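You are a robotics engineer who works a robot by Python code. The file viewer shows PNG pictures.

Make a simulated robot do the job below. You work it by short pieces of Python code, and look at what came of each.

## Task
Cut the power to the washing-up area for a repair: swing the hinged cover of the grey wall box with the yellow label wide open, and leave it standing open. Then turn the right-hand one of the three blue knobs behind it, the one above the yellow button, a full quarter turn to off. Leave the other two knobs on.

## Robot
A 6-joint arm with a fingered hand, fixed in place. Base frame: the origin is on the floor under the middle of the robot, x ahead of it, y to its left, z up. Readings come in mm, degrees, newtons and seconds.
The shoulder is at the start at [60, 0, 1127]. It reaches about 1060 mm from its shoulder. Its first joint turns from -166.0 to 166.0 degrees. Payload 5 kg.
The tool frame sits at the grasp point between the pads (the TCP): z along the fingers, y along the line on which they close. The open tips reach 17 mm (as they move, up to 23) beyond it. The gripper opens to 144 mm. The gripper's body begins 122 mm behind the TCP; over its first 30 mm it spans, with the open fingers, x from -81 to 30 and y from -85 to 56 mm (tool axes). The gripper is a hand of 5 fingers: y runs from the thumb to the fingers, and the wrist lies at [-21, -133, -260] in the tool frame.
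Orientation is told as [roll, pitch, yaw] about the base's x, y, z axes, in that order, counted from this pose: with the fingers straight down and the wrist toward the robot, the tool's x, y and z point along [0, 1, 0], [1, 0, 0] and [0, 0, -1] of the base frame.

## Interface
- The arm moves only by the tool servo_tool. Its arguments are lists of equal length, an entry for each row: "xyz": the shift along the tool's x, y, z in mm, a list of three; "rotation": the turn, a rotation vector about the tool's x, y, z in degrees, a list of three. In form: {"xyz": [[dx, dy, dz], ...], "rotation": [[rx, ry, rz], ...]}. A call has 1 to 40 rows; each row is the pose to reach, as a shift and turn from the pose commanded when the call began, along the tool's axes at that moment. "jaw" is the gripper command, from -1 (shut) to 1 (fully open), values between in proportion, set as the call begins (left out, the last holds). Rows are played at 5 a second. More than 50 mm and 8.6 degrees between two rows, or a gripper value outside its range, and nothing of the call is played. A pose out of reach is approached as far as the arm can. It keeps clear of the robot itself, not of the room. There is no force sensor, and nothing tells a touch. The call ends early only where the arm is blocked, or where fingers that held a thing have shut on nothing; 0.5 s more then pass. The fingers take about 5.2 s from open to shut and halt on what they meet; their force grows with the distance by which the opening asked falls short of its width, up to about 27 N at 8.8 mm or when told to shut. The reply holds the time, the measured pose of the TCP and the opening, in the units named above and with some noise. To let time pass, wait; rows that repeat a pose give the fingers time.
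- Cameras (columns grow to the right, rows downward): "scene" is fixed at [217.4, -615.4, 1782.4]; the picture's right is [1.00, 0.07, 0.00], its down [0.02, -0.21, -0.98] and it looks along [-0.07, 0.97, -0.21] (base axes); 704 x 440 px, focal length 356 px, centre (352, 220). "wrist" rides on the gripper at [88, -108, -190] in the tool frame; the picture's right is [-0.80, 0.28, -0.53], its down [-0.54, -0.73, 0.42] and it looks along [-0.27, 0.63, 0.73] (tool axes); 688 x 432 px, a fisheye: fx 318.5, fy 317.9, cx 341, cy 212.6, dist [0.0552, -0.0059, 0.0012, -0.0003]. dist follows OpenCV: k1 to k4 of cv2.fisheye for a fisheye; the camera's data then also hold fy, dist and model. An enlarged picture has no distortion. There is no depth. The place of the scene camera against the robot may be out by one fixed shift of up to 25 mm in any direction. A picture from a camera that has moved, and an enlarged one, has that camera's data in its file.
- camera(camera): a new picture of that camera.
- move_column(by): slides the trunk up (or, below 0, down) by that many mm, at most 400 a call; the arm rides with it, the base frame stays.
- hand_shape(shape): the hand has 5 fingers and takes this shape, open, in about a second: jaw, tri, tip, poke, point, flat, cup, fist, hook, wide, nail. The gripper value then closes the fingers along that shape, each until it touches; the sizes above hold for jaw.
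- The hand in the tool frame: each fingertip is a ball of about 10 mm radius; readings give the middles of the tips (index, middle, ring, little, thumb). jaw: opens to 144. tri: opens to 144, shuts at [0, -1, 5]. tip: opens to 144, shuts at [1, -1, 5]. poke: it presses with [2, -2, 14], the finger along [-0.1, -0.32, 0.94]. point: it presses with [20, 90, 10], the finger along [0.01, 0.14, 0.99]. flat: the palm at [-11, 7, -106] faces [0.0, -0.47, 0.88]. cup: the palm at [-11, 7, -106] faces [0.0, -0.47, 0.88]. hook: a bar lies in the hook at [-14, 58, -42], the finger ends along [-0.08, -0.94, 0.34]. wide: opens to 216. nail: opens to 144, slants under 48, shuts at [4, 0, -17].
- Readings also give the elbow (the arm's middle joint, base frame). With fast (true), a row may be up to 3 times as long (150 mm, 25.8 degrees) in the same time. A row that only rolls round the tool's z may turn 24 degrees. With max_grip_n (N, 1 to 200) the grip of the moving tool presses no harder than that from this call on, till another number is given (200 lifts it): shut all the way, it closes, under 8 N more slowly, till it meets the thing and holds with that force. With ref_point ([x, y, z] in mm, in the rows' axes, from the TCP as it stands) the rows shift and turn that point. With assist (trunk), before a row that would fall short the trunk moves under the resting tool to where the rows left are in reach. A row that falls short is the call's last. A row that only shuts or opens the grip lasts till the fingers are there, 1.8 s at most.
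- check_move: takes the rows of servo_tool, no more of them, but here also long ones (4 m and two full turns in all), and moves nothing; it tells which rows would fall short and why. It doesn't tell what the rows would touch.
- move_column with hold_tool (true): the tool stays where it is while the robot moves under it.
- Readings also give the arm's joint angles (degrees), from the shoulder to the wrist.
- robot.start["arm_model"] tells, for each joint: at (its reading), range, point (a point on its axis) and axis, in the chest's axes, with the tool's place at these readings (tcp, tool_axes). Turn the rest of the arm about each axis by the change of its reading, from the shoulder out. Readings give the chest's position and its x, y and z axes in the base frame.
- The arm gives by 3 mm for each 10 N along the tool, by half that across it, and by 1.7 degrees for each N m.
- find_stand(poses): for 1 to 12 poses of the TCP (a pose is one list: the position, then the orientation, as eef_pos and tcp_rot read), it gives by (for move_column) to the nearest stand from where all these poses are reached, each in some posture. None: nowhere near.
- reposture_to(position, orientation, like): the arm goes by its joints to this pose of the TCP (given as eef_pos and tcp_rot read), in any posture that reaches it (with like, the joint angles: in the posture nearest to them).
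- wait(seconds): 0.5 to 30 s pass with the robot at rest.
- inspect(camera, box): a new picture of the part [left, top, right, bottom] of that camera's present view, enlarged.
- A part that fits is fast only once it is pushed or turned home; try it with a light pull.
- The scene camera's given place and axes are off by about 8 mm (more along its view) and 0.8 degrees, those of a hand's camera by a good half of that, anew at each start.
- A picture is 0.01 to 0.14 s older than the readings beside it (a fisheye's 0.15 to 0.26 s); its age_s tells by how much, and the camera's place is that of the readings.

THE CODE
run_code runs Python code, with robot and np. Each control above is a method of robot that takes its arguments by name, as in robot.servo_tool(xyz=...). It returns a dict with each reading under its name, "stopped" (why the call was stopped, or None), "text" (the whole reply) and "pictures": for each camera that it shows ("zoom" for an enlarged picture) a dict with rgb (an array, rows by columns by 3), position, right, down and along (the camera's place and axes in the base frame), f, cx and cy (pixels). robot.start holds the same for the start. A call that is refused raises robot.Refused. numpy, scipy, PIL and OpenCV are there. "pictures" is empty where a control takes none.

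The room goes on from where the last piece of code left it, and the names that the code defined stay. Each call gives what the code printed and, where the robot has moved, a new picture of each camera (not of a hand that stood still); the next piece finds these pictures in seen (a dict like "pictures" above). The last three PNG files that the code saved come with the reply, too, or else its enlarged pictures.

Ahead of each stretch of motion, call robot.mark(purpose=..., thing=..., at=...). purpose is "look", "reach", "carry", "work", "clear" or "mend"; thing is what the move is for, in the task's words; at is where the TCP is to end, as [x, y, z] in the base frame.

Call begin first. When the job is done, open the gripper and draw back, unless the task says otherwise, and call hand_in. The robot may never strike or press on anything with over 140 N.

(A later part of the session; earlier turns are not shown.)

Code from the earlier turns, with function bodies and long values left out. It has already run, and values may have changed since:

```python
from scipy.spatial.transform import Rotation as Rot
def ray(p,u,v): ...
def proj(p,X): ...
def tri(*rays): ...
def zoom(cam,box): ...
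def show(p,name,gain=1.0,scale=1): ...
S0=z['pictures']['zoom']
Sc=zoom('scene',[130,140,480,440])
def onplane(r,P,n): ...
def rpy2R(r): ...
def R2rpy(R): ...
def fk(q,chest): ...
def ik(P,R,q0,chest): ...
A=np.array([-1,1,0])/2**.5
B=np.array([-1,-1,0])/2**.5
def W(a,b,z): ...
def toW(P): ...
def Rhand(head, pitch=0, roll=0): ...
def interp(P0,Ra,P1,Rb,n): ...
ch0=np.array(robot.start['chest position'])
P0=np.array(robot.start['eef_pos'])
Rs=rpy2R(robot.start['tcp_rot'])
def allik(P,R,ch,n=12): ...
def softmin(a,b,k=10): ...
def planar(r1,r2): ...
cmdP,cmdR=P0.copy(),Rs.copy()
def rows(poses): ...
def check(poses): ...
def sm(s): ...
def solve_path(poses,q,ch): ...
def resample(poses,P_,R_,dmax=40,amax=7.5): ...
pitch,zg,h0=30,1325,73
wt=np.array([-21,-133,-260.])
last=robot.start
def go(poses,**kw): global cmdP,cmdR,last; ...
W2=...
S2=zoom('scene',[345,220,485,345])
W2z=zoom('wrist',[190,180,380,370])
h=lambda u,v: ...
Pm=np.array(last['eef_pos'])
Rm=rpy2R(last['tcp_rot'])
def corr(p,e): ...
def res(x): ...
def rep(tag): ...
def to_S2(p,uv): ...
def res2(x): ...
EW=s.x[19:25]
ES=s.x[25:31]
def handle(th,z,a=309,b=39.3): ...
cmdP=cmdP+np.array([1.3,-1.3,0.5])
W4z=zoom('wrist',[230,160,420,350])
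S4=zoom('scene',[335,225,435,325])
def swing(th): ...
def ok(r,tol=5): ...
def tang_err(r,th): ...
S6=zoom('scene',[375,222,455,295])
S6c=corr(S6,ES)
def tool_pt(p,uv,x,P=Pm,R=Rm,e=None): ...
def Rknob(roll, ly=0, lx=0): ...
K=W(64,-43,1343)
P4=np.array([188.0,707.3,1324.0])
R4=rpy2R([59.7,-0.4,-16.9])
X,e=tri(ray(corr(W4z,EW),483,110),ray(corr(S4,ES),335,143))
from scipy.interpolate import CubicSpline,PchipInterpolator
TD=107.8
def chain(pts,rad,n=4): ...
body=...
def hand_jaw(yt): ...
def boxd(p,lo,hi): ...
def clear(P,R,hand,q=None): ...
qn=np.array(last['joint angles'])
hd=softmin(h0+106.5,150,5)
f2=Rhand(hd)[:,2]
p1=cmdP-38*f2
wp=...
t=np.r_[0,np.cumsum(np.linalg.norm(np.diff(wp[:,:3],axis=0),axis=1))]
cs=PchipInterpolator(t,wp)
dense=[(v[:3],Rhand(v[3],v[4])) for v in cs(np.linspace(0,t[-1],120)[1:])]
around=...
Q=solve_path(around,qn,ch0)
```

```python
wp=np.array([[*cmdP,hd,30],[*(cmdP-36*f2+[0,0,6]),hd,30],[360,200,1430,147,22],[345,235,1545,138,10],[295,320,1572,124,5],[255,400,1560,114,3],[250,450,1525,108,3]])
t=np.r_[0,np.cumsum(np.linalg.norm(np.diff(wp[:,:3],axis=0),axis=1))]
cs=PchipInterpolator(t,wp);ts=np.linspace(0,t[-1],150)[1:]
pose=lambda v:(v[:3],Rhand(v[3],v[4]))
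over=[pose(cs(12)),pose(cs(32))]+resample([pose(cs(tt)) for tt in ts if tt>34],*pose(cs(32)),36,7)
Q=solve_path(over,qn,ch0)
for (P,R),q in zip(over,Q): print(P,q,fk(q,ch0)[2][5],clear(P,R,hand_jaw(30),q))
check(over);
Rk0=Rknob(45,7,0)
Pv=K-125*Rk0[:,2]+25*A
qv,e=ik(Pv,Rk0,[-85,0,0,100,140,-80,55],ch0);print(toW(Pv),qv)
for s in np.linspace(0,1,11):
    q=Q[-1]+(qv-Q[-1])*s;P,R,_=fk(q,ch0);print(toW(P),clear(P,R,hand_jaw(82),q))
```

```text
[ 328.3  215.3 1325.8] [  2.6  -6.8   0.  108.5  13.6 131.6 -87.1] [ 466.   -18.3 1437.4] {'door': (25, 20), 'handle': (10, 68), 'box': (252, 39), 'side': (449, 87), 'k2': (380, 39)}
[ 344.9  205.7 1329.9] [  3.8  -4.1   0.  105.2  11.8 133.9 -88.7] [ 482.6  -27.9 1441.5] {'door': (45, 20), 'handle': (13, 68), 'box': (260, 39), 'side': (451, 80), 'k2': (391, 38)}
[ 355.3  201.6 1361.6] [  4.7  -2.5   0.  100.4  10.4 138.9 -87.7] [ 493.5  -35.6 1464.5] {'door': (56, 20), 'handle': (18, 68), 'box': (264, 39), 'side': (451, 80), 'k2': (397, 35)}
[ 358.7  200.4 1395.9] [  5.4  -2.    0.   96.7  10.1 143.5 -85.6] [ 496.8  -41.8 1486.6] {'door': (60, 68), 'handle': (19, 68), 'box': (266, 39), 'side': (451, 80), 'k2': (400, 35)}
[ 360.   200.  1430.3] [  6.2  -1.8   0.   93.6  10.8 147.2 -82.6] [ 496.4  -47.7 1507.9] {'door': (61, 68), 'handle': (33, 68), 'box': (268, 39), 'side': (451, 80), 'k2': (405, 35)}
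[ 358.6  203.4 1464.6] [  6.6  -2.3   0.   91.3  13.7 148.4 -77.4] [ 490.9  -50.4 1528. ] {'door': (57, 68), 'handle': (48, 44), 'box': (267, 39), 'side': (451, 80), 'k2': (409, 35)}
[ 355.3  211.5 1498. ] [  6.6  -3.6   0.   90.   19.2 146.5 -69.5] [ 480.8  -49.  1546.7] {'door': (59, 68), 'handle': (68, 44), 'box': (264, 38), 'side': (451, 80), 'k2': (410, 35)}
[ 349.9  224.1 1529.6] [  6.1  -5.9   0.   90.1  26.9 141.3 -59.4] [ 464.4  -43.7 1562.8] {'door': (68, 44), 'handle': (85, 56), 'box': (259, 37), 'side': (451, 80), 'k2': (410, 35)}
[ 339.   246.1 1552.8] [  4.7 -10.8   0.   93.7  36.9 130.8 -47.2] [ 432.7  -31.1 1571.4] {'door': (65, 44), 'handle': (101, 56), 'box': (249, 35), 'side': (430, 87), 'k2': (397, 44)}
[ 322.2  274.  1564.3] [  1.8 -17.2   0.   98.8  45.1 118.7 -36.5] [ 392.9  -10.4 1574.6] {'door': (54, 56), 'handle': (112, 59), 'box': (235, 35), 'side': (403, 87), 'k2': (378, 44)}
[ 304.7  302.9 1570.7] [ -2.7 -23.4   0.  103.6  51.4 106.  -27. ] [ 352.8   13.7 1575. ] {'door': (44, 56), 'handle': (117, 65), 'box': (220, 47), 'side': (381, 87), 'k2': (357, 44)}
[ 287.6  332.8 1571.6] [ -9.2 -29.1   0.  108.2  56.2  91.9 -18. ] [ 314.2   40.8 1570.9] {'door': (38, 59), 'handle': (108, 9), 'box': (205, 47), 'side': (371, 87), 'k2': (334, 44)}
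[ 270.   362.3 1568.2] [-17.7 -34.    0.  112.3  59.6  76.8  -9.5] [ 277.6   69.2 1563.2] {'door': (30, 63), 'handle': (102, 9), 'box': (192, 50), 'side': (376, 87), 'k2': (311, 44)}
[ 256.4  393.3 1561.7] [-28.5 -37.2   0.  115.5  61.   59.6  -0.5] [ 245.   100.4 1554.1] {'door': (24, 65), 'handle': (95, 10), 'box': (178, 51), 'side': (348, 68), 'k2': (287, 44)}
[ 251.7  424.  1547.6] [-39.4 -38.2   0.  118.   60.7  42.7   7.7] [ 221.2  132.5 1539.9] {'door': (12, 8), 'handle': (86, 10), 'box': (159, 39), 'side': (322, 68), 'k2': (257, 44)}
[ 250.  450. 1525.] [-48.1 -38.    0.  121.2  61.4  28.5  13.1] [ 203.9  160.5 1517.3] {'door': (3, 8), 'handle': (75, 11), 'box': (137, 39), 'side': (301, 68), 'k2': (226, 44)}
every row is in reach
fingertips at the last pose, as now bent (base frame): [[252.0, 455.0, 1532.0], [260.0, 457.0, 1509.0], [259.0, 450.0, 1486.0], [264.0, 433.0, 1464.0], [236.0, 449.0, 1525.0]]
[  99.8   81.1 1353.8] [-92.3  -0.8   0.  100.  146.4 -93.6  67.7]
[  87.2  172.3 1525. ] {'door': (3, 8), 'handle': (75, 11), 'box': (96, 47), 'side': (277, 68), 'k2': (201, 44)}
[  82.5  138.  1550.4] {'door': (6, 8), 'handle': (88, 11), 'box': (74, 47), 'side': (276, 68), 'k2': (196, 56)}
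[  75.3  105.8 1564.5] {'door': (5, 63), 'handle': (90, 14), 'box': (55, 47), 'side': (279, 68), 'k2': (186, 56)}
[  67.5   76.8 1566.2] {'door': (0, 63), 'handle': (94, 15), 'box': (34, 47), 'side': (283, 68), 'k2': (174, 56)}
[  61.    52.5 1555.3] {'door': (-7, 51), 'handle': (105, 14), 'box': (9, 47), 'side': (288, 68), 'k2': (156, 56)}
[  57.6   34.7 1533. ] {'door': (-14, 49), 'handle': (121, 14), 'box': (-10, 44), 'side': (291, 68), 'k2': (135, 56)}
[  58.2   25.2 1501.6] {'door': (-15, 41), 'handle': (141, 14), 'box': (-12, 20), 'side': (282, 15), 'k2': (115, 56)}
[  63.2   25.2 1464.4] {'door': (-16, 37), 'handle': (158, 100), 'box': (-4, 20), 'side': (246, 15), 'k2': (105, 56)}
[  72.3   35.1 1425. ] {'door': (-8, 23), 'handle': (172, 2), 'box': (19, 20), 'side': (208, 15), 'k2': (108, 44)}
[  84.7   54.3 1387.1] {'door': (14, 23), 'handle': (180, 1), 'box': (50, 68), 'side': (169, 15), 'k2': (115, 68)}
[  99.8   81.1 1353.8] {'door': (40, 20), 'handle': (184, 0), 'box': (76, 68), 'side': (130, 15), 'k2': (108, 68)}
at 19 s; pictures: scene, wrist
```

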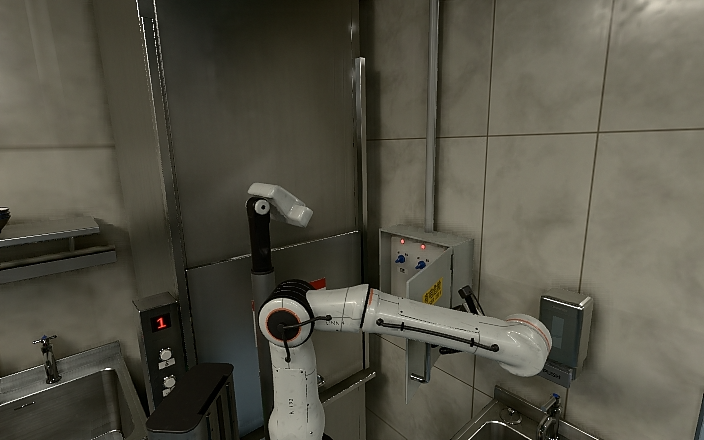

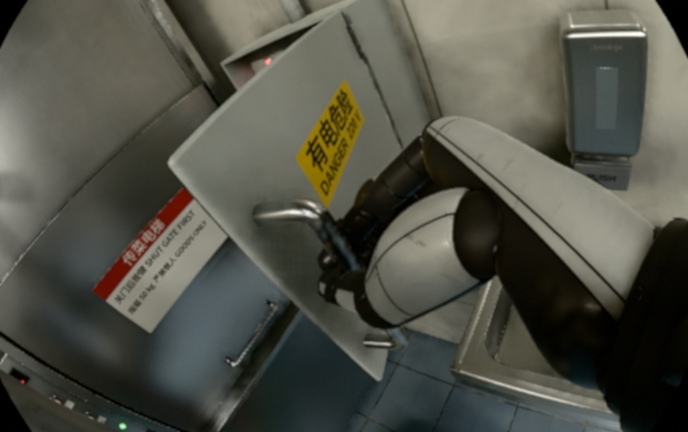

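```python
def hpr(R):
    zz=R[:,2];hd_=np.degrees(np.arctan2(zz[1],zz[0]));pt=-np.degrees(np.arcsin(zz[2]))
    return np.array([hd_,pt,Rot.from_matrix(Rhand(hd_,pt).T@R).as_rotvec(degrees=True)[2]])
wp=np.array([[*cmdP,hd,30,0],[*(cmdP-38*f2+[0,0,6]),hd,30,0],[363,198,1430,147,22,0],[345,235,1548,138,10,0],[295,320,1582,124,6,0],[255,405,1580,111,4,5],[245,462,1562,99,3,12]])
t=np.r_[0,np.cumsum(np.linalg.norm(np.diff(wp[:,:3],axis=0),axis=1))]
cs=PchipInterpolator(t,wp);ts=np.linspace(0,t[-1],150)[1:]
pose=lambda v:(v[:3],Rhand(*v[3:6]))
over=[pose(cs(12)),pose(cs(34))]+resample([pose(cs(tt)) for tt in ts if tt>36],*pose(cs(34)),36,7)
Q=solve_path(over,qn,ch0)
for (P,R),q in list(zip(over,Q))[8:]: print(P,q,fk(q,ch0)[2][5],clear(P,R,hand_jaw(30),q))
check(over);
for qN in ([-86,-24,0,122,120,-45,50],[-88,-18,0,118,130,-58,58]):
    qN=np.array(qN,float);pp=[]
    for s in np.linspace(0,1,9):
        q=Q[-1]+(qN-Q[-1])*s;P,R,j=fk(q,ch0);print(toW(P),hpr(R),j[5],clear(P,R,hand_jaw(82),q));pp.append((P,R))
    check(over+pp[1:])
```

```text
[ 343.3  238.1 1551.1] [  5.3  -8.8   0.   91.4  33.9 134.7 -50.5] [ 444.4  -36.2 1573.7] {'door': (69, 44), 'handle': (101, 56), 'box': (255, 35), 'side': (440, 87), 'k2': (404, 44)}
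[ 328.3  263.3 1567.3] [  3.  -14.4   0.   95.3  41.8 123.7 -39.7] [ 408.4  -18.3 1582.5] {'door': (64, 56), 'handle': (115, 57), 'box': (243, 35), 'side': (415, 87), 'k2': (388, 44)}
[ 311.7  290.6 1577.6] [ -0.7 -20.1   0.   99.3  48.1 112.  -30. ] [ 370.3    3.5 1587.9] {'door': (56, 56), 'handle': (124, 62), 'box': (229, 47), 'side': (392, 87), 'k2': (370, 44)}
[ 295.2  319.6 1582. ] [ -6.1 -25.9   0.  103.6  53.   98.7 -20.6] [ 331.    28.6 1588. ] {'door': (52, 57), 'handle': (125, 9), 'box': (215, 47), 'side': (376, 87), 'k2': (350, 44)}
[ 279.1  349.1 1581.8] [-13.6 -31.2   0.  107.3  55.6  84.  -10.2] [ 292.1   56.2 1586. ] {'door': (46, 61), 'handle': (118, 9), 'box': (202, 47), 'side': (374, 87), 'k2': (328, 44)}
[ 264.1  379.2 1581. ] [-24.  -35.2   0.  109.5  54.4  67.6   3.5] [ 253.8   86.2 1587. ] {'door': (41, 63), 'handle': (117, 9), 'box': (192, 50), 'side': (364, 68), 'k2': (308, 44)}
[ 253.6  410.8 1579.5] [-37.7 -37.4   0.  110.5  46.2  48.8  23.7] [ 215.7  120.2 1588.7] {'door': (42, 66), 'handle': (118, 9), 'box': (181, 39), 'side': (332, 68), 'k2': (286, 44)}
[ 247.9  438.  1572. ] [-51.4 -37.8   0.  111.   25.2  34.1  53.4] [ 181.8  152.7 1586.3] {'door': (39, 8), 'handle': (120, 9), 'box': (169, 39), 'side': (306, 68), 'k2': (265, 44)}
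[ 245.  462. 1562.] [-63.4 -36.3   0.  110.8  -9.8  29.2  92.7] [ 152.4  184.6 1582.5] {'door': (46, 8), 'handle': (127, 9), 'box': (155, 35), 'side': (285, 68), 'k2': (245, 44)}
every row is in reach
fingertips at the last pose, as now bent (base frame): [[249.0, 467.0, 1568.0], [252.0, 467.0, 1544.0], [246.0, 459.0, 1522.0], [244.0, 441.0, 1501.0], [232.0, 463.0, 1565.0]]
[  99.2  167.4 1562. ] [99.  3. 12.] [ 152.4  184.6 1582.5] {'door': (37, 63), 'handle': (127, 9), 'box': (115, 35), 'side': (255, 68), 'k2': (218, 44)}
[ 144.   172.8 1578.3] [105.5  -4.7  13.5] [ 149.4  203.  1567.3] {'door': (85, 8), 'handle': (152, 10), 'box': (115, 47), 'side': (220, 68), 'k2': (207, 56)}
[ 169.7  174.2 1595.2] [108.5 -12.8  15.1] [ 144.4  220.8 1551.5] {'door': (99, 15), 'handle': (155, 15), 'box': (118, 47), 'side': (201, 68), 'k2': (204, 59)}
[ 178.9  168.3 1605.6] [107.7 -20.2  18. ] [ 137.6  237.6 1535.2] {'door': (98, 15), 'handle': (148, 15), 'box': (115, 47), 'side': (195, 68), 'k2': (200, 59)}
[ 175.6  154.6 1602.9] [103.2 -25.8  22.8] [ 129.1  253.3 1518.4] {'door': (101, 15), 'handle': (146, 15), 'box': (102, 47), 'side': (198, 68), 'k2': (188, 59)}
[ 165.   136.1 1582.5] [ 95.5 -28.2  29.7] [ 119.   267.8 1501.3] {'door': (109, 15), 'handle': (147, 15), 'box': (78, 47), 'side': (207, 68), 'k2': (163, 59)}
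[ 152.   117.8 1542.5] [ 86.3 -26.5  37.5] [ 107.4  281.  1483.8] {'door': (81, 27), 'handle': (151, 14), 'box': (53, 35), 'side': (217, 68), 'k2': (129, 47)}
[ 140.5  105.9 1483.6] [ 77.9 -20.4  44.4] [  94.7  292.6 1466. ] {'door': (69, 27), 'handle': (154, 3), 'box': (53, 20), 'side': (224, 68), 'k2': (103, 44)}
[ 133.2  107.  1409.9] [ 71.8 -10.6  49.3] [  80.8  302.7 1447.9] {'door': (66, 27), 'handle': (150, 2), 'box': (103, 22), 'side': (227, 68), 'k2': (109, 32)}
every row is in reach
fingertips at the last pose, as now bent (base frame): [[272.0, 528.0, 1411.0], [262.0, 537.0, 1391.0], [243.0, 540.0, 1377.0], [222.0, 533.0, 1359.0], [256.0, 531.0, 1419.0]]
[  99.2  167.4 1562. ] [99.  3. 12.] [ 152.4  184.6 1582.5] {'door': (37, 63), 'handle': (127, 9), 'box': (115, 35), 'side': (255, 68), 'k2': (218, 44)}
[ 146.6  169.3 1585.8] [105.6  -6.5  13.9] [ 150.3  207.7 1567.8] {'door': (89, 8), 'handle': (158, 10), 'box': (114, 47), 'side': (218, 68), 'k2': (207, 57)}
[ 170.7  165.9 1608.5] [107.8 -16.2  16.3] [ 145.7  230.2 1552.1] {'door': (99, 15), 'handle': (154, 15), 'box': (117, 47), 'side': (201, 68), 'k2': (204, 59)}
[ 175.1  153.6 1620.7] [105.3 -24.8  20.6] [ 138.6  251.8 1535.7] {'door': (100, 15), 'handle': (149, 15), 'box': (112, 59), 'side': (199, 68), 'k2': (200, 59)}
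[ 165.8  133.1 1614.2] [ 97.9 -30.7  27.6] [ 129.1  272.3 1518.4] {'door': (107, 15), 'handle': (149, 15), 'box': (92, 47), 'side': (208, 68), 'k2': (181, 59)}
[ 149.8  109.2 1584.3] [ 86.9 -31.9  37. ] [ 117.5  291.3 1500.5] {'door': (96, 27), 'handle': (154, 15), 'box': (57, 47), 'side': (222, 68), 'k2': (146, 59)}
[ 133.5   89.4 1530.3] [ 75.4 -27.5  46. ] [ 103.9  308.9 1481.9] {'door': (61, 27), 'handle': (161, 14), 'box': (34, 33), 'side': (234, 68), 'k2': (105, 47)}
[ 121.3   82.2 1455.9] [ 66.3 -18.1  52.2] [  88.5  324.6 1462.8] {'door': (54, 27), 'handle': (160, 16), 'box': (61, 20), 'side': (243, 68), 'k2': (86, 44)}
[ 115.3   94.6 1368.6] [60.4 -4.9 55.1] [  71.4  338.4 1443.1] {'door': (56, 23), 'handle': (147, 16), 'box': (92, 20), 'side': (226, 15), 'k2': (123, 32)}
every row is in reach
fingertips at the last pose, as now bent (base frame): [[294.0, 523.0, 1369.0], [283.0, 532.0, 1349.0], [262.0, 538.0, 1338.0], [239.0, 534.0, 1323.0], [279.0, 529.0, 1378.0]]
at 19 s; pictures: scene, wrist
```

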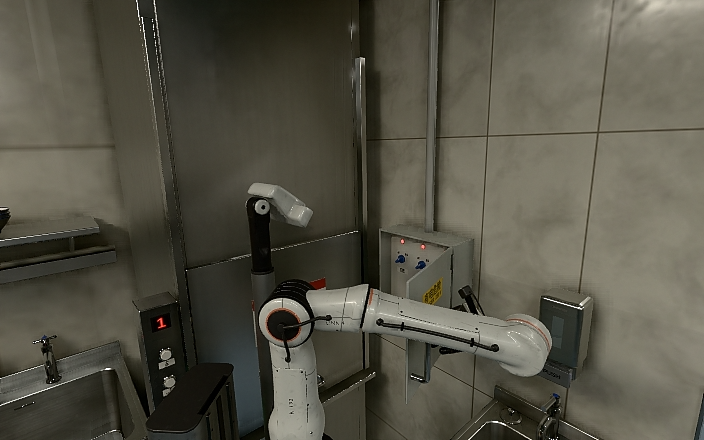

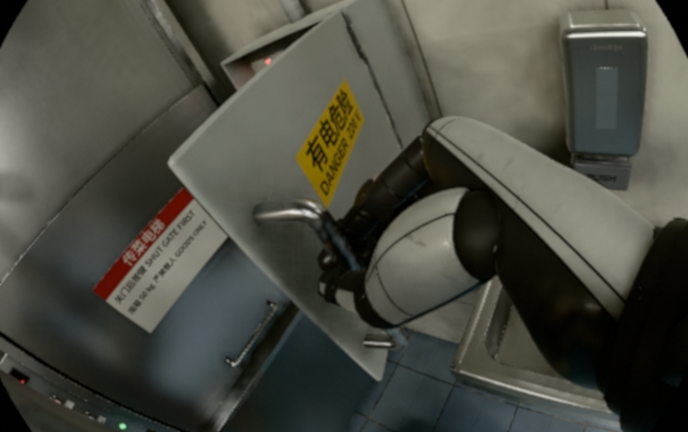

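```python
qM=np.array([-64,-41.5,0,120,62,17,20.]);qN=np.array([-87,-24,0,121,115,-46,44.])
jw=np.array([Q[10],Q[11],Q[12],[-38,-39.5,0,114,60,49,6],qM])
tj=np.r_[0,np.cumsum(np.abs(np.diff(jw[:,5])))]
cj=PchipInterpolator(tj,jw)
Pf,Rf,_=fk(Q[11],ch0)
over2=over[:12]+resample([fk(cj(tt),ch0)[:2] for tt in np.linspace(tj[1],tj[-1],60)[1:]],*over[11],34,7)
Q2=solve_path(over2,qn,ch0)
for (P,R),q in list(zip(over2,Q2))[10:]: print(P,hpr(R),q,fk(q,ch0)[2][5],clear(P,R,hand_jaw(30),q))
pp=[]
for s in np.linspace(0,1,9):
    q=qM+(qN-qM)*s;P,R,j=fk(q,ch0);print(toW(P),hpr(R),j[5],clear(P,R,hand_jaw(82),q));pp.append((P,R))
check(over2+pp[1:]);
```

```text
[ 311.7  290.6 1577.6] [128.6   7.   -0. ] [ -0.7 -20.1   0.   99.3  48.1 112.  -30. ] [ 370.3    3.5 1587.9] {'door': (56, 56), 'handle': (124, 62), 'box': (229, 47), 'side': (392, 87), 'k2': (370, 44)}
[ 295.2  319.6 1582. ] [124.1   6.   -0. ] [ -6.1 -25.9   0.  103.6  53.   98.7 -20.6] [ 331.    28.6 1588. ] {'door': (52, 57), 'handle': (125, 9), 'box': (215, 47), 'side': (376, 87), 'k2': (350, 44)}
[ 279.1  349.2 1581.8] [119.7   5.2   0.9] [-13.7 -31.2   0.  107.3  55.6  83.9 -10.2] [ 292.1   56.3 1586. ] {'door': (46, 61), 'handle': (118, 9), 'box': (202, 47), 'side': (374, 87), 'k2': (328, 44)}
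[ 257.7  374.6 1585.4] [117.    4.6  -0.8] [-22.4 -35.2   0.  110.1  57.6  70.3  -3.3] [ 257.6   81.4 1583. ] {'door': (48, 63), 'handle': (122, 9), 'box': (198, 51), 'side': (363, 68), 'k2': (314, 44)}
[ 232.4  396.  1591.6] [115.4   3.2  -3. ] [-32.  -38.3   0.  112.5  59.2  57.    2.5] [ 225.4  103.2 1578.1] {'door': (58, 8), 'handle': (125, 10), 'box': (201, 51), 'side': (330, 68), 'k2': (307, 56)}
[ 209.6  420.6 1591.2] [114.3   1.   -3.7] [-43.2 -40.1   0.  115.3  60.5  42.2   9.1] [ 196.9  128.8 1565.5] {'door': (61, 8), 'handle': (127, 10), 'box': (199, 51), 'side': (296, 68), 'k2': (294, 56)}
[ 183.4  441.6 1589. ] [114.1  -1.4  -4.1] [-54.1 -41.2   0.  117.8  61.5  28.7  15. ] [ 169.2  151.1 1551.7] {'door': (77, 8), 'handle': (136, 10), 'box': (201, 51), 'side': (262, 68), 'k2': (287, 57)}
[ 154.8  458.9 1585. ] [114.6  -3.4  -4.4] [-64.  -41.5   0.  120.   62.   17.   20. ] [ 142.6  169.8 1537.9] {'door': (95, 14), 'handle': (149, 11), 'box': (205, 51), 'side': (230, 68), 'k2': (283, 59)}
[ 160.8  233.3 1585. ] [114.6  -3.4  -4.4] [ 142.6  169.8 1537.9] {'door': (95, 14), 'handle': (149, 11), 'box': (167, 59), 'side': (212, 68), 'k2': (250, 59)}
[ 160.6  211.9 1588.3] [111.7  -8.4   0.2] [ 140.1  188.2 1529.6] {'door': (90, 14), 'handle': (144, 14), 'box': (149, 47), 'side': (208, 68), 'k2': (233, 59)}
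[ 159.   190.3 1585. ] [107.9 -12.4   5.4] [ 135.9  206.5 1520.6] {'door': (89, 14), 'handle': (139, 14), 'box': (128, 47), 'side': (207, 68), 'k2': (213, 59)}
[ 156.5  169.4 1574.7] [103.3 -15.3  11.3] [ 129.9  224.4 1511.1] {'door': (92, 14), 'handle': (137, 14), 'box': (106, 47), 'side': (207, 68), 'k2': (191, 59)}
[ 153.8  150.1 1557.6] [ 98.1 -16.9  17.5] [ 122.2  241.8 1500.9] {'door': (88, 39), 'handle': (138, 14), 'box': (86, 47), 'side': (207, 68), 'k2': (169, 58)}
[ 151.2  133.5 1534. ] [ 92.5 -17.   23.7] [ 112.8  258.5 1490.3] {'door': (75, 39), 'handle': (142, 14), 'box': (67, 35), 'side': (207, 68), 'k2': (144, 47)}
[ 149.   120.6 1504.7] [ 86.8 -15.8  29.5] [ 101.9  274.4 1479.1] {'door': (67, 27), 'handle': (149, 13), 'box': (60, 20), 'side': (208, 68), 'k2': (123, 46)}
[ 147.   112.4 1470.8] [ 81.3 -13.3  34.6] [  89.4  289.4 1467.3] {'door': (66, 27), 'handle': (156, 2), 'box': (60, 20), 'side': (208, 68), 'k2': (108, 44)}
[ 145.3  109.6 1433.4] [76.2 -9.7 38.7] [  75.5  303.3 1455.1] {'door': (67, 27), 'handle': (157, 2), 'box': (85, 20), 'side': (207, 68), 'k2': (105, 32)}
every row is in reach
fingertips at the last pose, as now bent (base frame): [[261.0, 536.0, 1436.0], [254.0, 543.0, 1414.0], [237.0, 543.0, 1397.0], [220.0, 534.0, 1377.0], [244.0, 538.0, 1441.0]]
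at 19 s; pictures: scene, wrist
```

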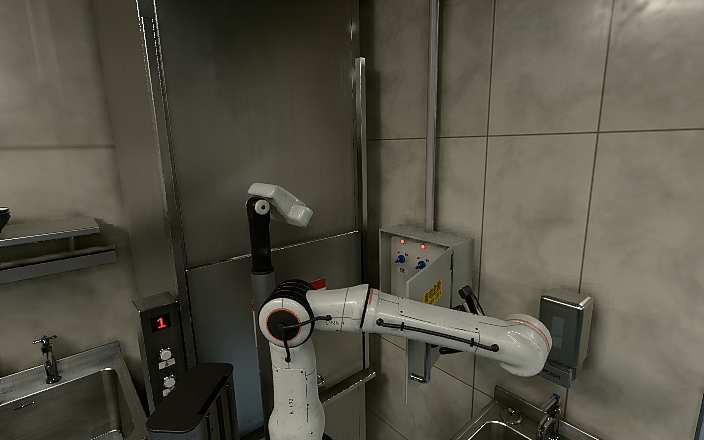

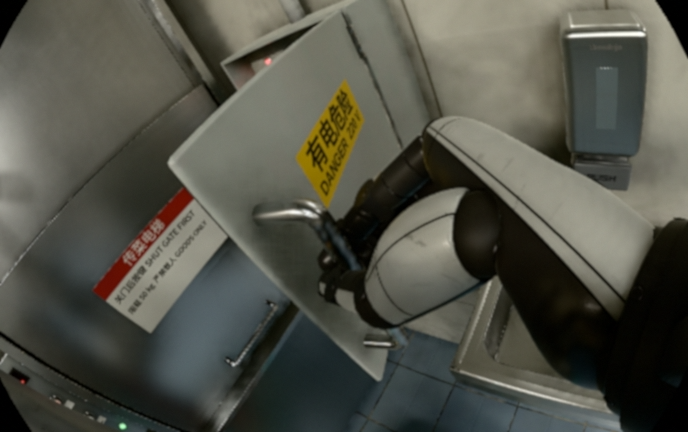

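```python
robot.mark(purpose='clear',thing='hinged cover of the grey wall box',at=over2[1][0].tolist())
r=go([(cmdP,cmdR)],jaw=-0.4)
S7=zoom('scene',[375,222,455,295]);show(S7,'a.png',1.5)
W7z=zoom('wrist',[230,160,420,350]);show(W7z,'b.png',1.9)
```

```text
t: 21.2
eef_pos: [314.3, 220.9, 1325.1]
tcp_rot: [59.9, 0.1, 59.9]
opening: 43.5
shape: jaw
fingertips: [[7.7, 31.3, 4.7], [-14.9, 32.2, 6.2], [-38.6, 32.8, 0.1], [-60.2, 35.1, -16.8], [-0.1, -32.7, 3.7]]
joint angles: [1.9, -9.2, 0.0, 110.8, 14.4, 130.7, -86.2]
elbow: [41.9, -0.2, 1481.2]
joints allow a turn about the tool's z of: [100.0, -40.0]
trunk travel left (down, up): [-536.0, 54.0]
chest position: [0.1, 0.1, 1126.8]
chest axes: [[1.0, 0.0, -0.0003], [0.0, 1.0, -0.0006], [0.0003, 0.0006, 1.0]]
err [-1.1 -2.   0.1] [-0.1 -0.  -0.1] stopped None
at 21 s; pictures: scene, wrist, a.png, b.png
```

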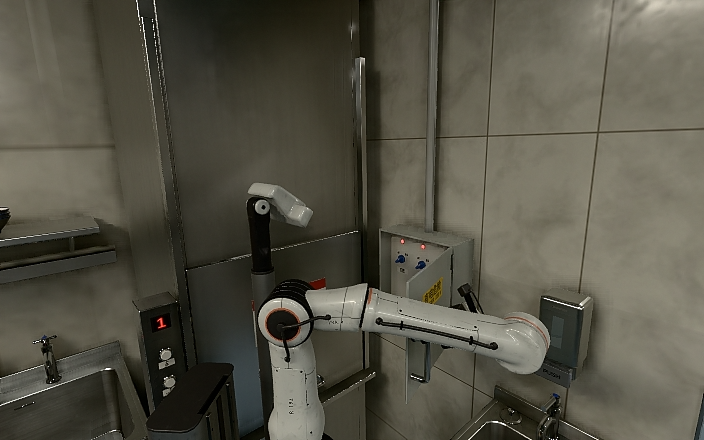

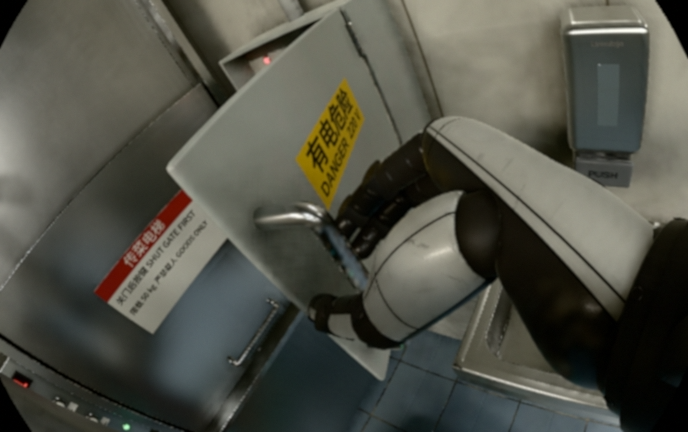

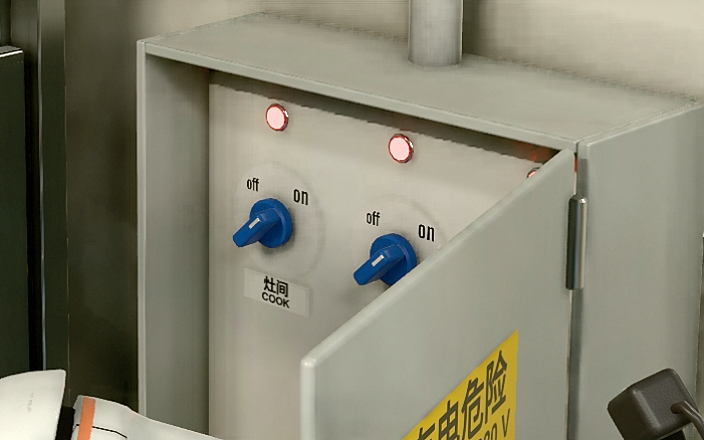

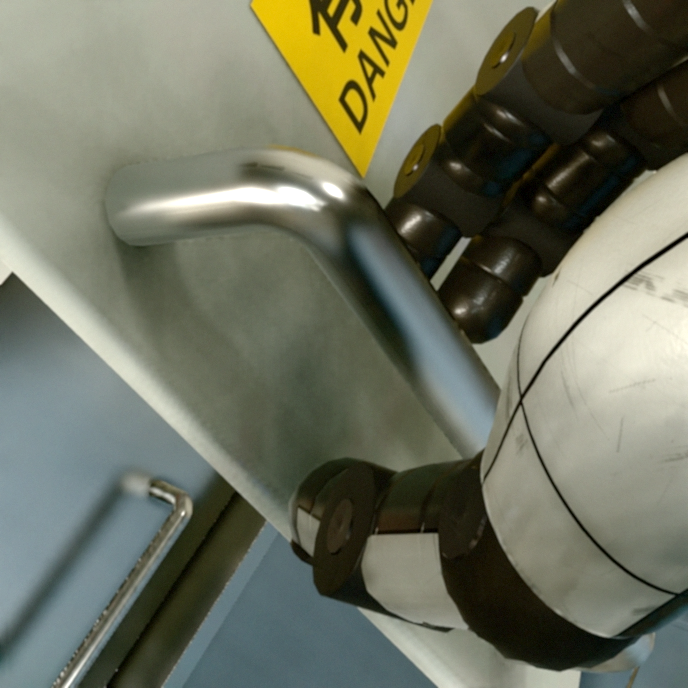

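```python
robot.mark(purpose='reach',thing='right-hand blue knob',at=K.tolist())
r=go(over2)
if ok(r,7):
    r=robot.hand_shape(shape='tip');last=r;print(r['text'])
    S8=zoom('scene',[300,160,480,300]);show(S8,'a.png',1.4,2)
```

```text
t: 25.9
eef_pos: [151.9, 456.9, 1584.1]
tcp_rot: [93.4, -4.1, 24.3]
opening: 43.4
shape: jaw
fingertips: [[8.5, 31.2, 6.1], [-14.9, 32.2, 6.2], [-38.6, 32.8, 0.1], [-60.2, 35.1, -16.8], [-0.1, -32.7, 3.7]]
joint angles: [-64.1, -42.1, 0.0, 120.2, 60.1, 17.1, 22.1]
elbow: [-31.0, -190.2, 1416.6]
joints allow a turn about the tool's z of: [0.0, 0.0]
trunk travel left (down, up): [-536.0, 54.0]
chest position: [-0.7, 0.8, 1125.9]
chest axes: [[1.0, 0.0001, 0.0003], [-0.0001, 1.0, -0.0007], [-0.0003, 0.0007, 1.0]]
err [-2.9 -2.  -0.9] [-0.2  0.2 -0. ] stopped None
t: 26.8
eef_pos: [152.0, 456.6, 1583.9]
tcp_rot: [93.5, -4.2, 24.2]
opening: 135.0
shape: tip
fingertips: [[-0.1, 80.5, 4.8], [-11.3, -5.6, -64.3], [-35.8, -9.8, -74.3], [-52.5, -12.0, -82.0], [-1.1, -82.4, 3.0]]
joint angles: [-64.1, -42.2, 0.0, 120.2, 59.8, 17.1, 22.4]
elbow: [-31.0, -190.2, 1416.6]
trunk travel left (down, up): [-536.0, 54.0]
chest position: [-0.7, 0.7, 1125.9]
chest axes: [[1.0, 0.0, 0.0004], [0.0, 1.0, -0.0006], [-0.0004, 0.0006, 1.0]]
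at 27 s; pictures: scene, wrist, a.png
```

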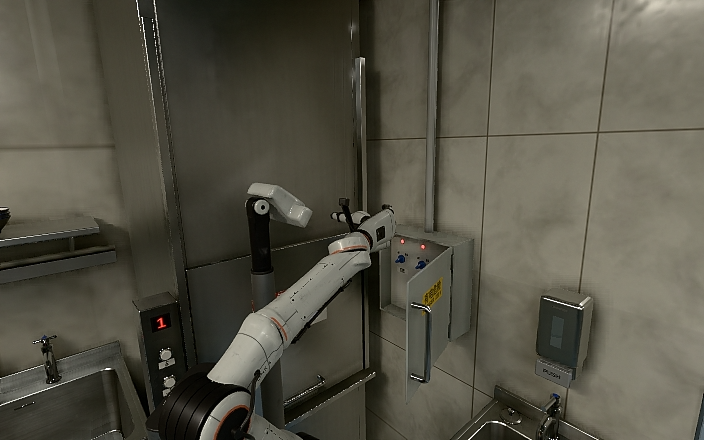

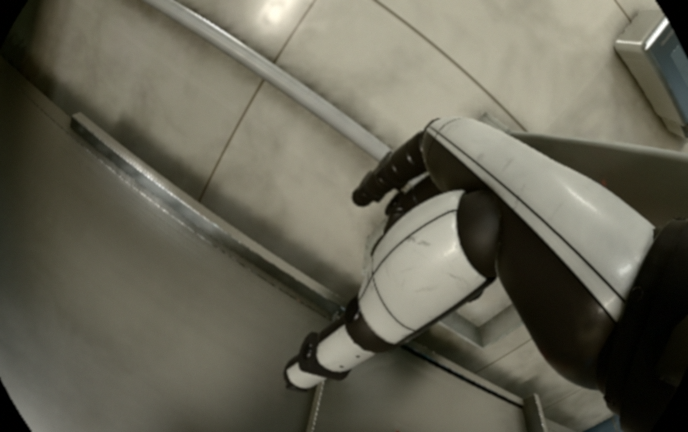

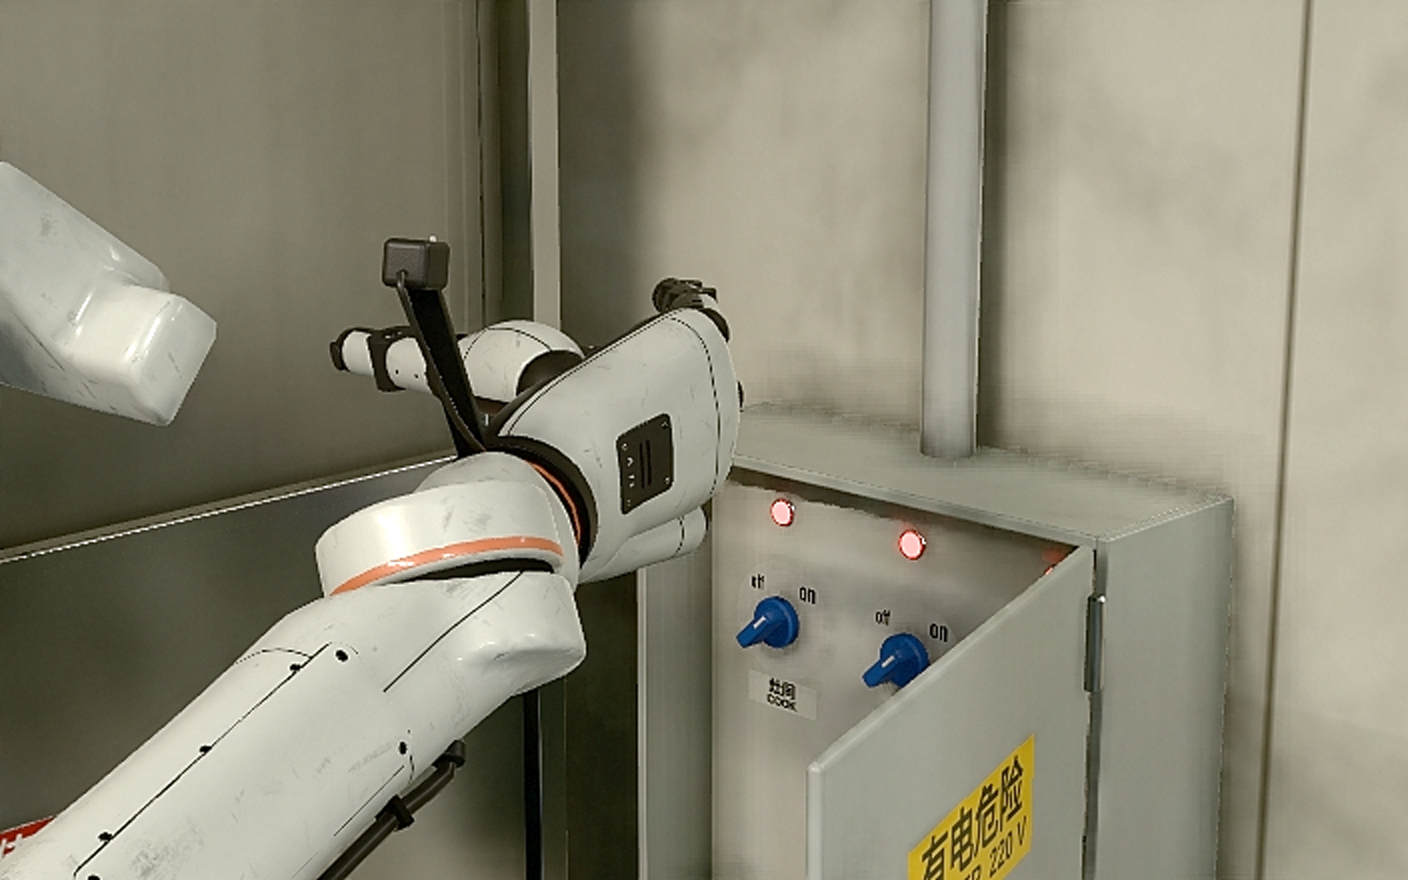

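```python
def hand_tip(yt):
    d=(yt-14)*.55
    return np.array(body+chain([(1,yt,5),(4,yt+9-d*.3,-20),(7,40+d*.9,-50),(10,43,-100)],[10,11,12,14])+chain([(-11,-6,-64),(-13,2,-42),(-16,30,-42),(-16,45,-98)],[10,11,13,14])+chain([(-36,-10,-74),(-38,-2,-50),(-41,26,-48),(-42,43,-100)],[10,11,13,14])+chain([(-52,-12,-82),(-57,-5,-60),(-62,22,-62),(-66,33,-115)],[10,11,13,14])+chain([(0,-yt,4),(3,-yt-14,-22),(8,-42-d*.6,-55),(15,-35,-125)],[10,12,16,24])+[[-21,-133,-260,75]])
Ct=np.array([[-0.80,0.28,-0.53],[-0.54,-0.73,0.42],[-0.27,0.63,0.73]])
def wcam(P,R):
    p=dict(W2);p['position']=P+R@np.array([88,-108,-190.]);p['right'],p['down'],p['along']=Ct@R.T;return corr(p,EW)
qc=np.array(last['joint angles'])
for qN in ([-87,-24,0,121,115,-46,44.],[-90,-22,0,123,120,-60,42.],[-91,-20,0,122,125,-68,44.]):
    qN=np.array(qN);mn={}
    for s in np.linspace(0,1,15):
        q=qc+(qN-qc)*s;P,R,j=fk(q,ch0)
        for k,v in clear(P,R,hand_tip(82),q).items(): mn[k]=min(mn.get(k,999),v[0])
    print(toW(P),hpr(R),j[5],mn,proj(wcam(P,R),K),proj(wcam(P,R),W(64,-65,1230)))
```

```text
[ 145.3  109.6 1433.4] [76.2 -9.7 38.7] [  75.5  303.3 1455.1] {'door': 73, 'handle': 120, 'box': 60, 'side': 207, 'k2': 107} [343.  160.5] [401.2 159.4]
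[ 122.8  114.  1381.9] [70.1 -0.5 30.9] [  59.6  313.8 1430. ] {'door': 56, 'handle': 118, 'box': 59, 'side': 209, 'k2': 121} [300.6 201.6] [362.4 209.7]
[ 105.3  114.5 1364.3] [64.6  2.7 30.5] [  53.9  325.  1426. ] {'door': 42, 'handle': 118, 'box': 56, 'side': 203, 'k2': 130} [278.8 227.1] [342.5 234.7]
at 27 s; pictures: none, as the robot has not moved
```

```python
qN=np.array([-89,-22,0,122.5,120,-58,45.]);PN,RN,_=fk(qN,ch0);print(toW(PN),hpr(RN))
robot.mark(purpose='reach',thing='right-hand blue knob',at=K.tolist())
r=robot.reposture_to(position=PN.tolist(),orientation=R2rpy(RN).tolist(),like=qN.tolist());last=r;print(r['text'],r['stopped'])
cmdP,cmdR=PN.copy(),RN.copy();print(np.array(r['eef_pos'])-cmdP)
W9=robot.camera(camera='wrist')['pictures']['wrist'];show(W9,'a.png',1.3,2)
W9z=zoom('wrist',[235,130,415,310]);show(W9z,'b.png',1.5,1.5)
```

```text
[ 119.8  109.6 1387.6] [69.4 -2.9 35. ]
t: 29.8
eef_pos: [271.1, 519.1, 1386.6]
tcp_rot: [93.3, 34.8, -18.6]
opening: 138.9
shape: tip
fingertips: [[-0.4, 80.6, 4.3], [-12.4, -4.9, -66.6], [-34.5, -9.7, -78.7], [-51.8, -12.6, -87.5], [0.1, -82.8, 3.1]]
joint angles: [-89.0, -22.2, 0.0, 122.6, 120.1, -58.0, 44.8]
elbow: [59.5, -96.6, 1469.5]
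trunk travel left (down, up): [-536.0, 54.0]
chest position: [-0.6, 1.2, 1125.9]
chest axes: [[1.0, 0.0, 0.0002], [0.0, 1.0, -0.001], [-0.0002, 0.001, 1.0]] None
[-0.2  1.6 -1. ]
at 30 s; pictures: scene, wrist, a.png, b.png
```

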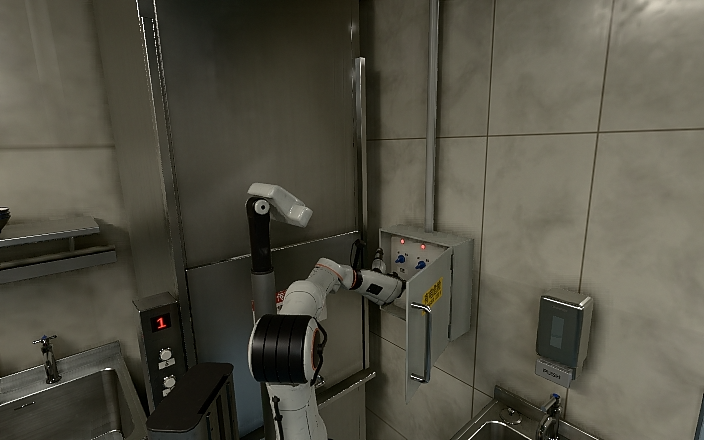

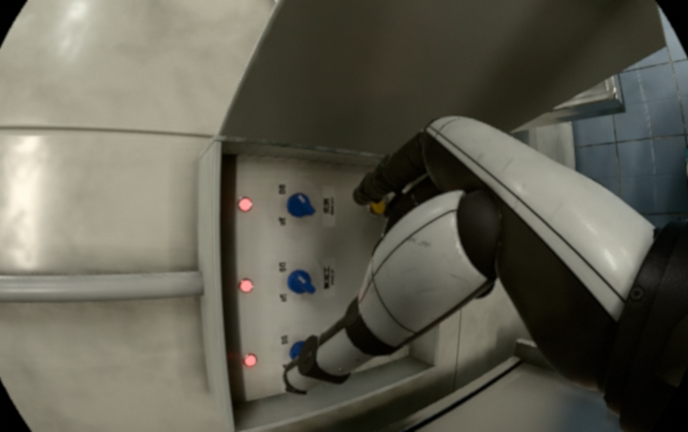

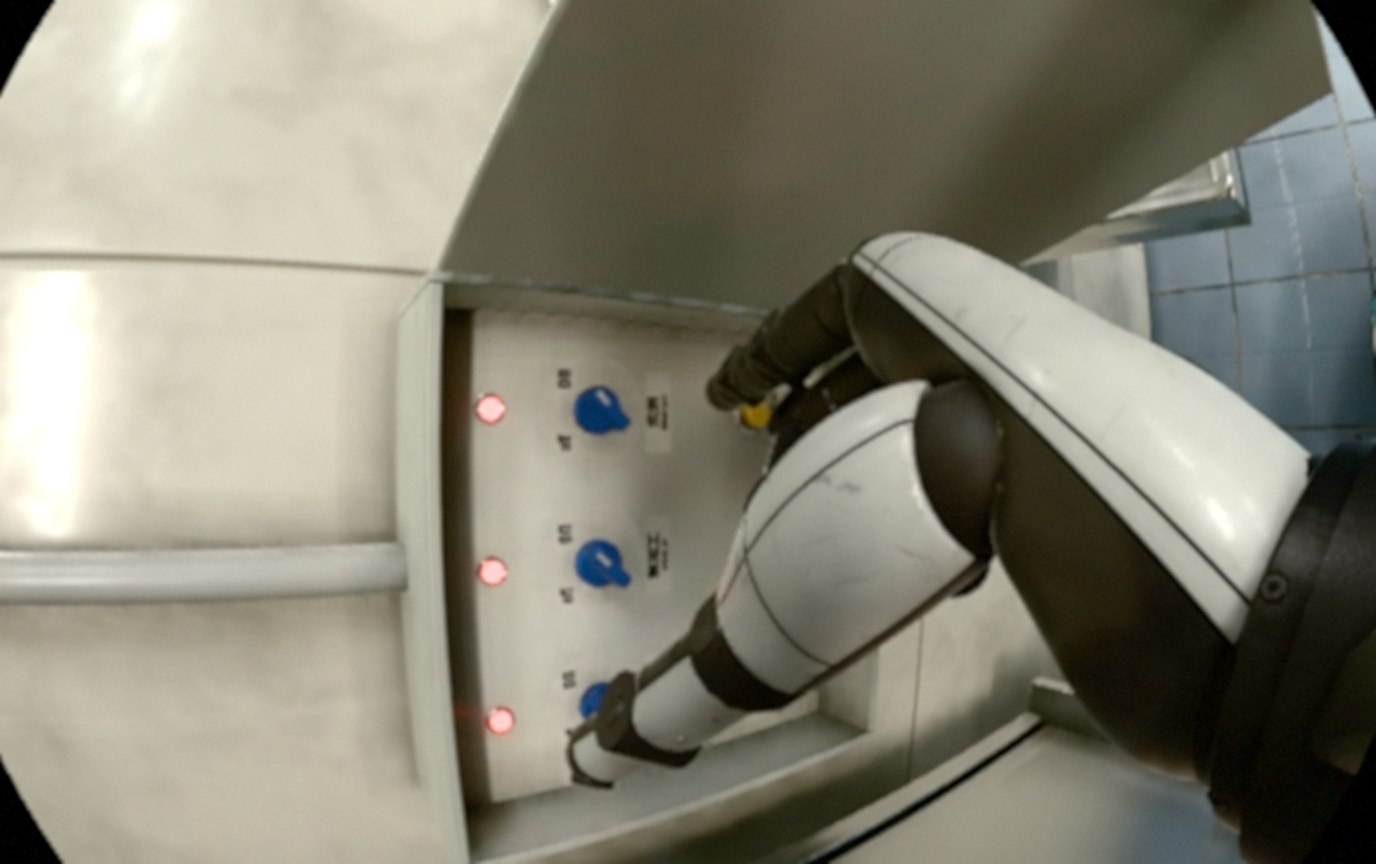

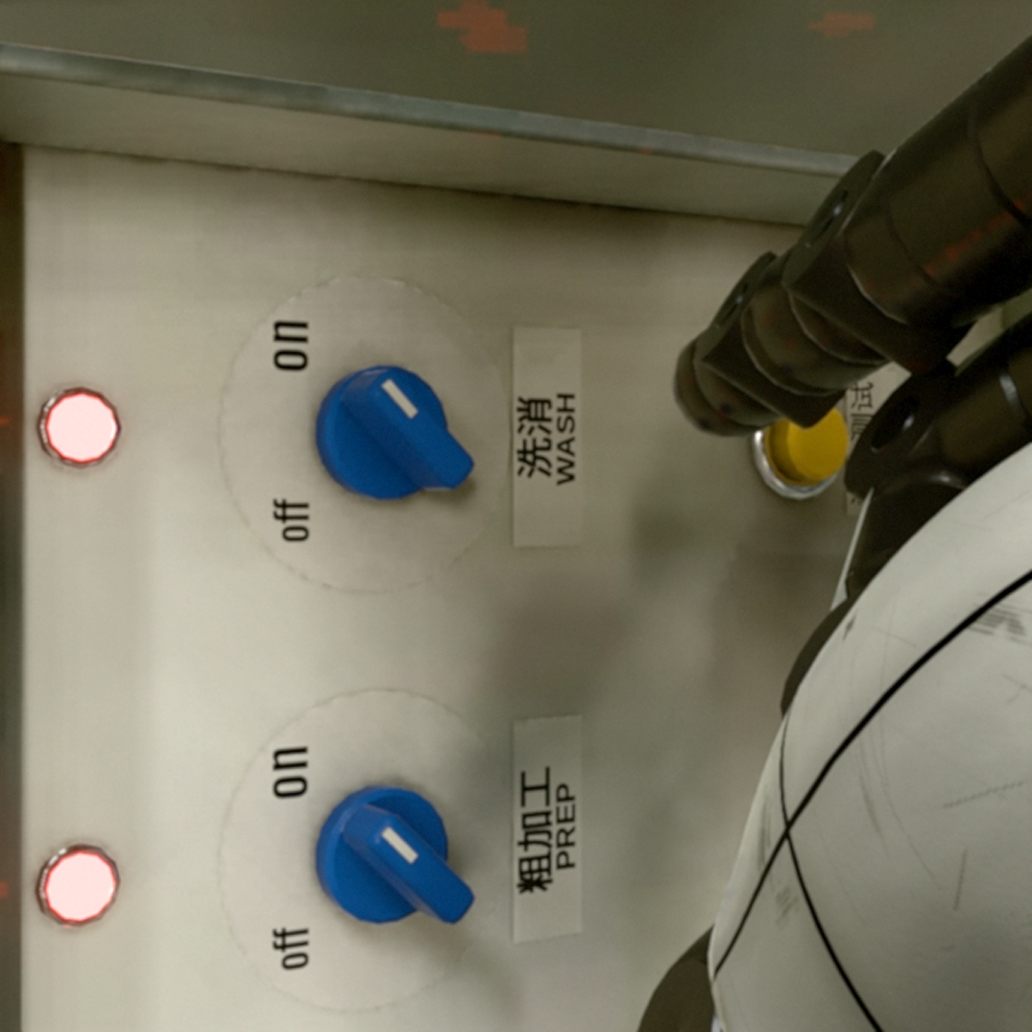

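```python
g=lambda u,v:(u/1.5,v/1.5)
W9c=corr(W9z,EW)
s5=lambda u,v:(210+u/5,170+v/5)
T={}
for n,a,b in [('lamp2',h(799,296),g(81,886)),('mark2',s5(838,452),g(399,844)),('on2',s5(1083,313),g(291,772)),('off2',s5(816,245),g(292,947)),('tail2',s5(733,548),g(463,908))]:
    X,e=tri(ray(S6c,*a),ray(W9c,*b));T[n]=toW(X);print(n,T[n],round(e[0],1))
X,e=tri(ray(S6c,*h(551,234)),ray(corr(W9,EW),*h(500,721)));print('lamp1',toW(X),e)
bp=(T['on2'][1]+T['off2'][1])/2;bf=T['mark2'][1]
op=lambda uv,b:toW(onplane(ray(W9c,*g(*uv)),W(0,b,0),B))
def circ(pts):
    p=np.array(pts)[:,[0,2]];c=np.linalg.lstsq(np.c_[2*p,np.ones(len(p))],(p**2).sum(1),rcond=None)[0];return c[:2],np.sqrt(c[2]+c[:2]@c[:2])
print('plate3',circ([op(u,bp) for u in [(220,430),(360,276),(385,592),(510,440),(270,315),(275,553),(460,325)]]))
print('plate2',circ([op(u,bp) for u in [(219,870),(380,688),(360,1011),(275,735),(260,975)]]))
print('mark3',op((388,382),bf),op((412,415),bf),'tail3',op((463,476),bf),op((473,464),bf),op((453,488),bf),'head3',op((380,372),bf))
print('mark2',op((387,831),bf),op((412,859),bf),'tail2',op((463,909),bf))
print('on3,off3',op((291,345),bp),op((293,521),bp),'on2,off2',op((291,772),bp),op((292,947),bp))
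print('wall/panel',op((380,181),bp-2),'wall front',op((380,121),-10),op((380,100),-10),'button',op((812,447),-55))
P9=np.array(last['eef_pos']);R9=rpy2R(last['tcp_rot'])
print(proj(W9c,P9+R9@np.array(last['fingertips'][0]))*1.5)
```

```text
lamp2 [ 165.2  -68.5 1409.7] 2.2
mark2 [ 157.1  -38.6 1347.5] 1.7
on2 [ 144.5  -69.3 1360.7] 2.0
off2 [ 185.1  -68.8 1360.2] 1.7
tail2 [ 173.4  -38.9 1331.1] 1.7
lamp1 [ 264.3  -67.4 1410.6] [1.7746061524612384, 1.774606152461072]
plate3 (array([  65.5, 1338.5]), np.float64(37.663608099113674))
plate2 (array([ 164.8, 1337.6]), np.float64(38.474204171922096))
mark3 [  54.6  -38.6 1348.8] [  61.8  -38.6 1342.9] tail3 [  75.4  -38.6 1329.9] [  72.6  -38.6 1327.3] [  78.1  -38.6 1332.5] head3 [  52.4  -38.6 1350.8]
mark2 [ 154.2  -38.6 1348.6] [ 161.1  -38.6 1342.4] tail2 [ 174.   -38.6 1329.5]
on3,off3 [  44.8  -69.  1359.3] [  86.   -69.  1358.5] on2,off2 [ 144.6  -69.  1358.7] [ 185.4  -69.  1358.2]
wall/panel [   3.8  -71.  1335.7] wall front [   3.4  -10.  1364.6] [  -0.9  -10.  1364.6] button [  66.7  -55.  1213.7]
[725.3 405.2]
at 30 s; pictures: none, as the robot has not moved
```

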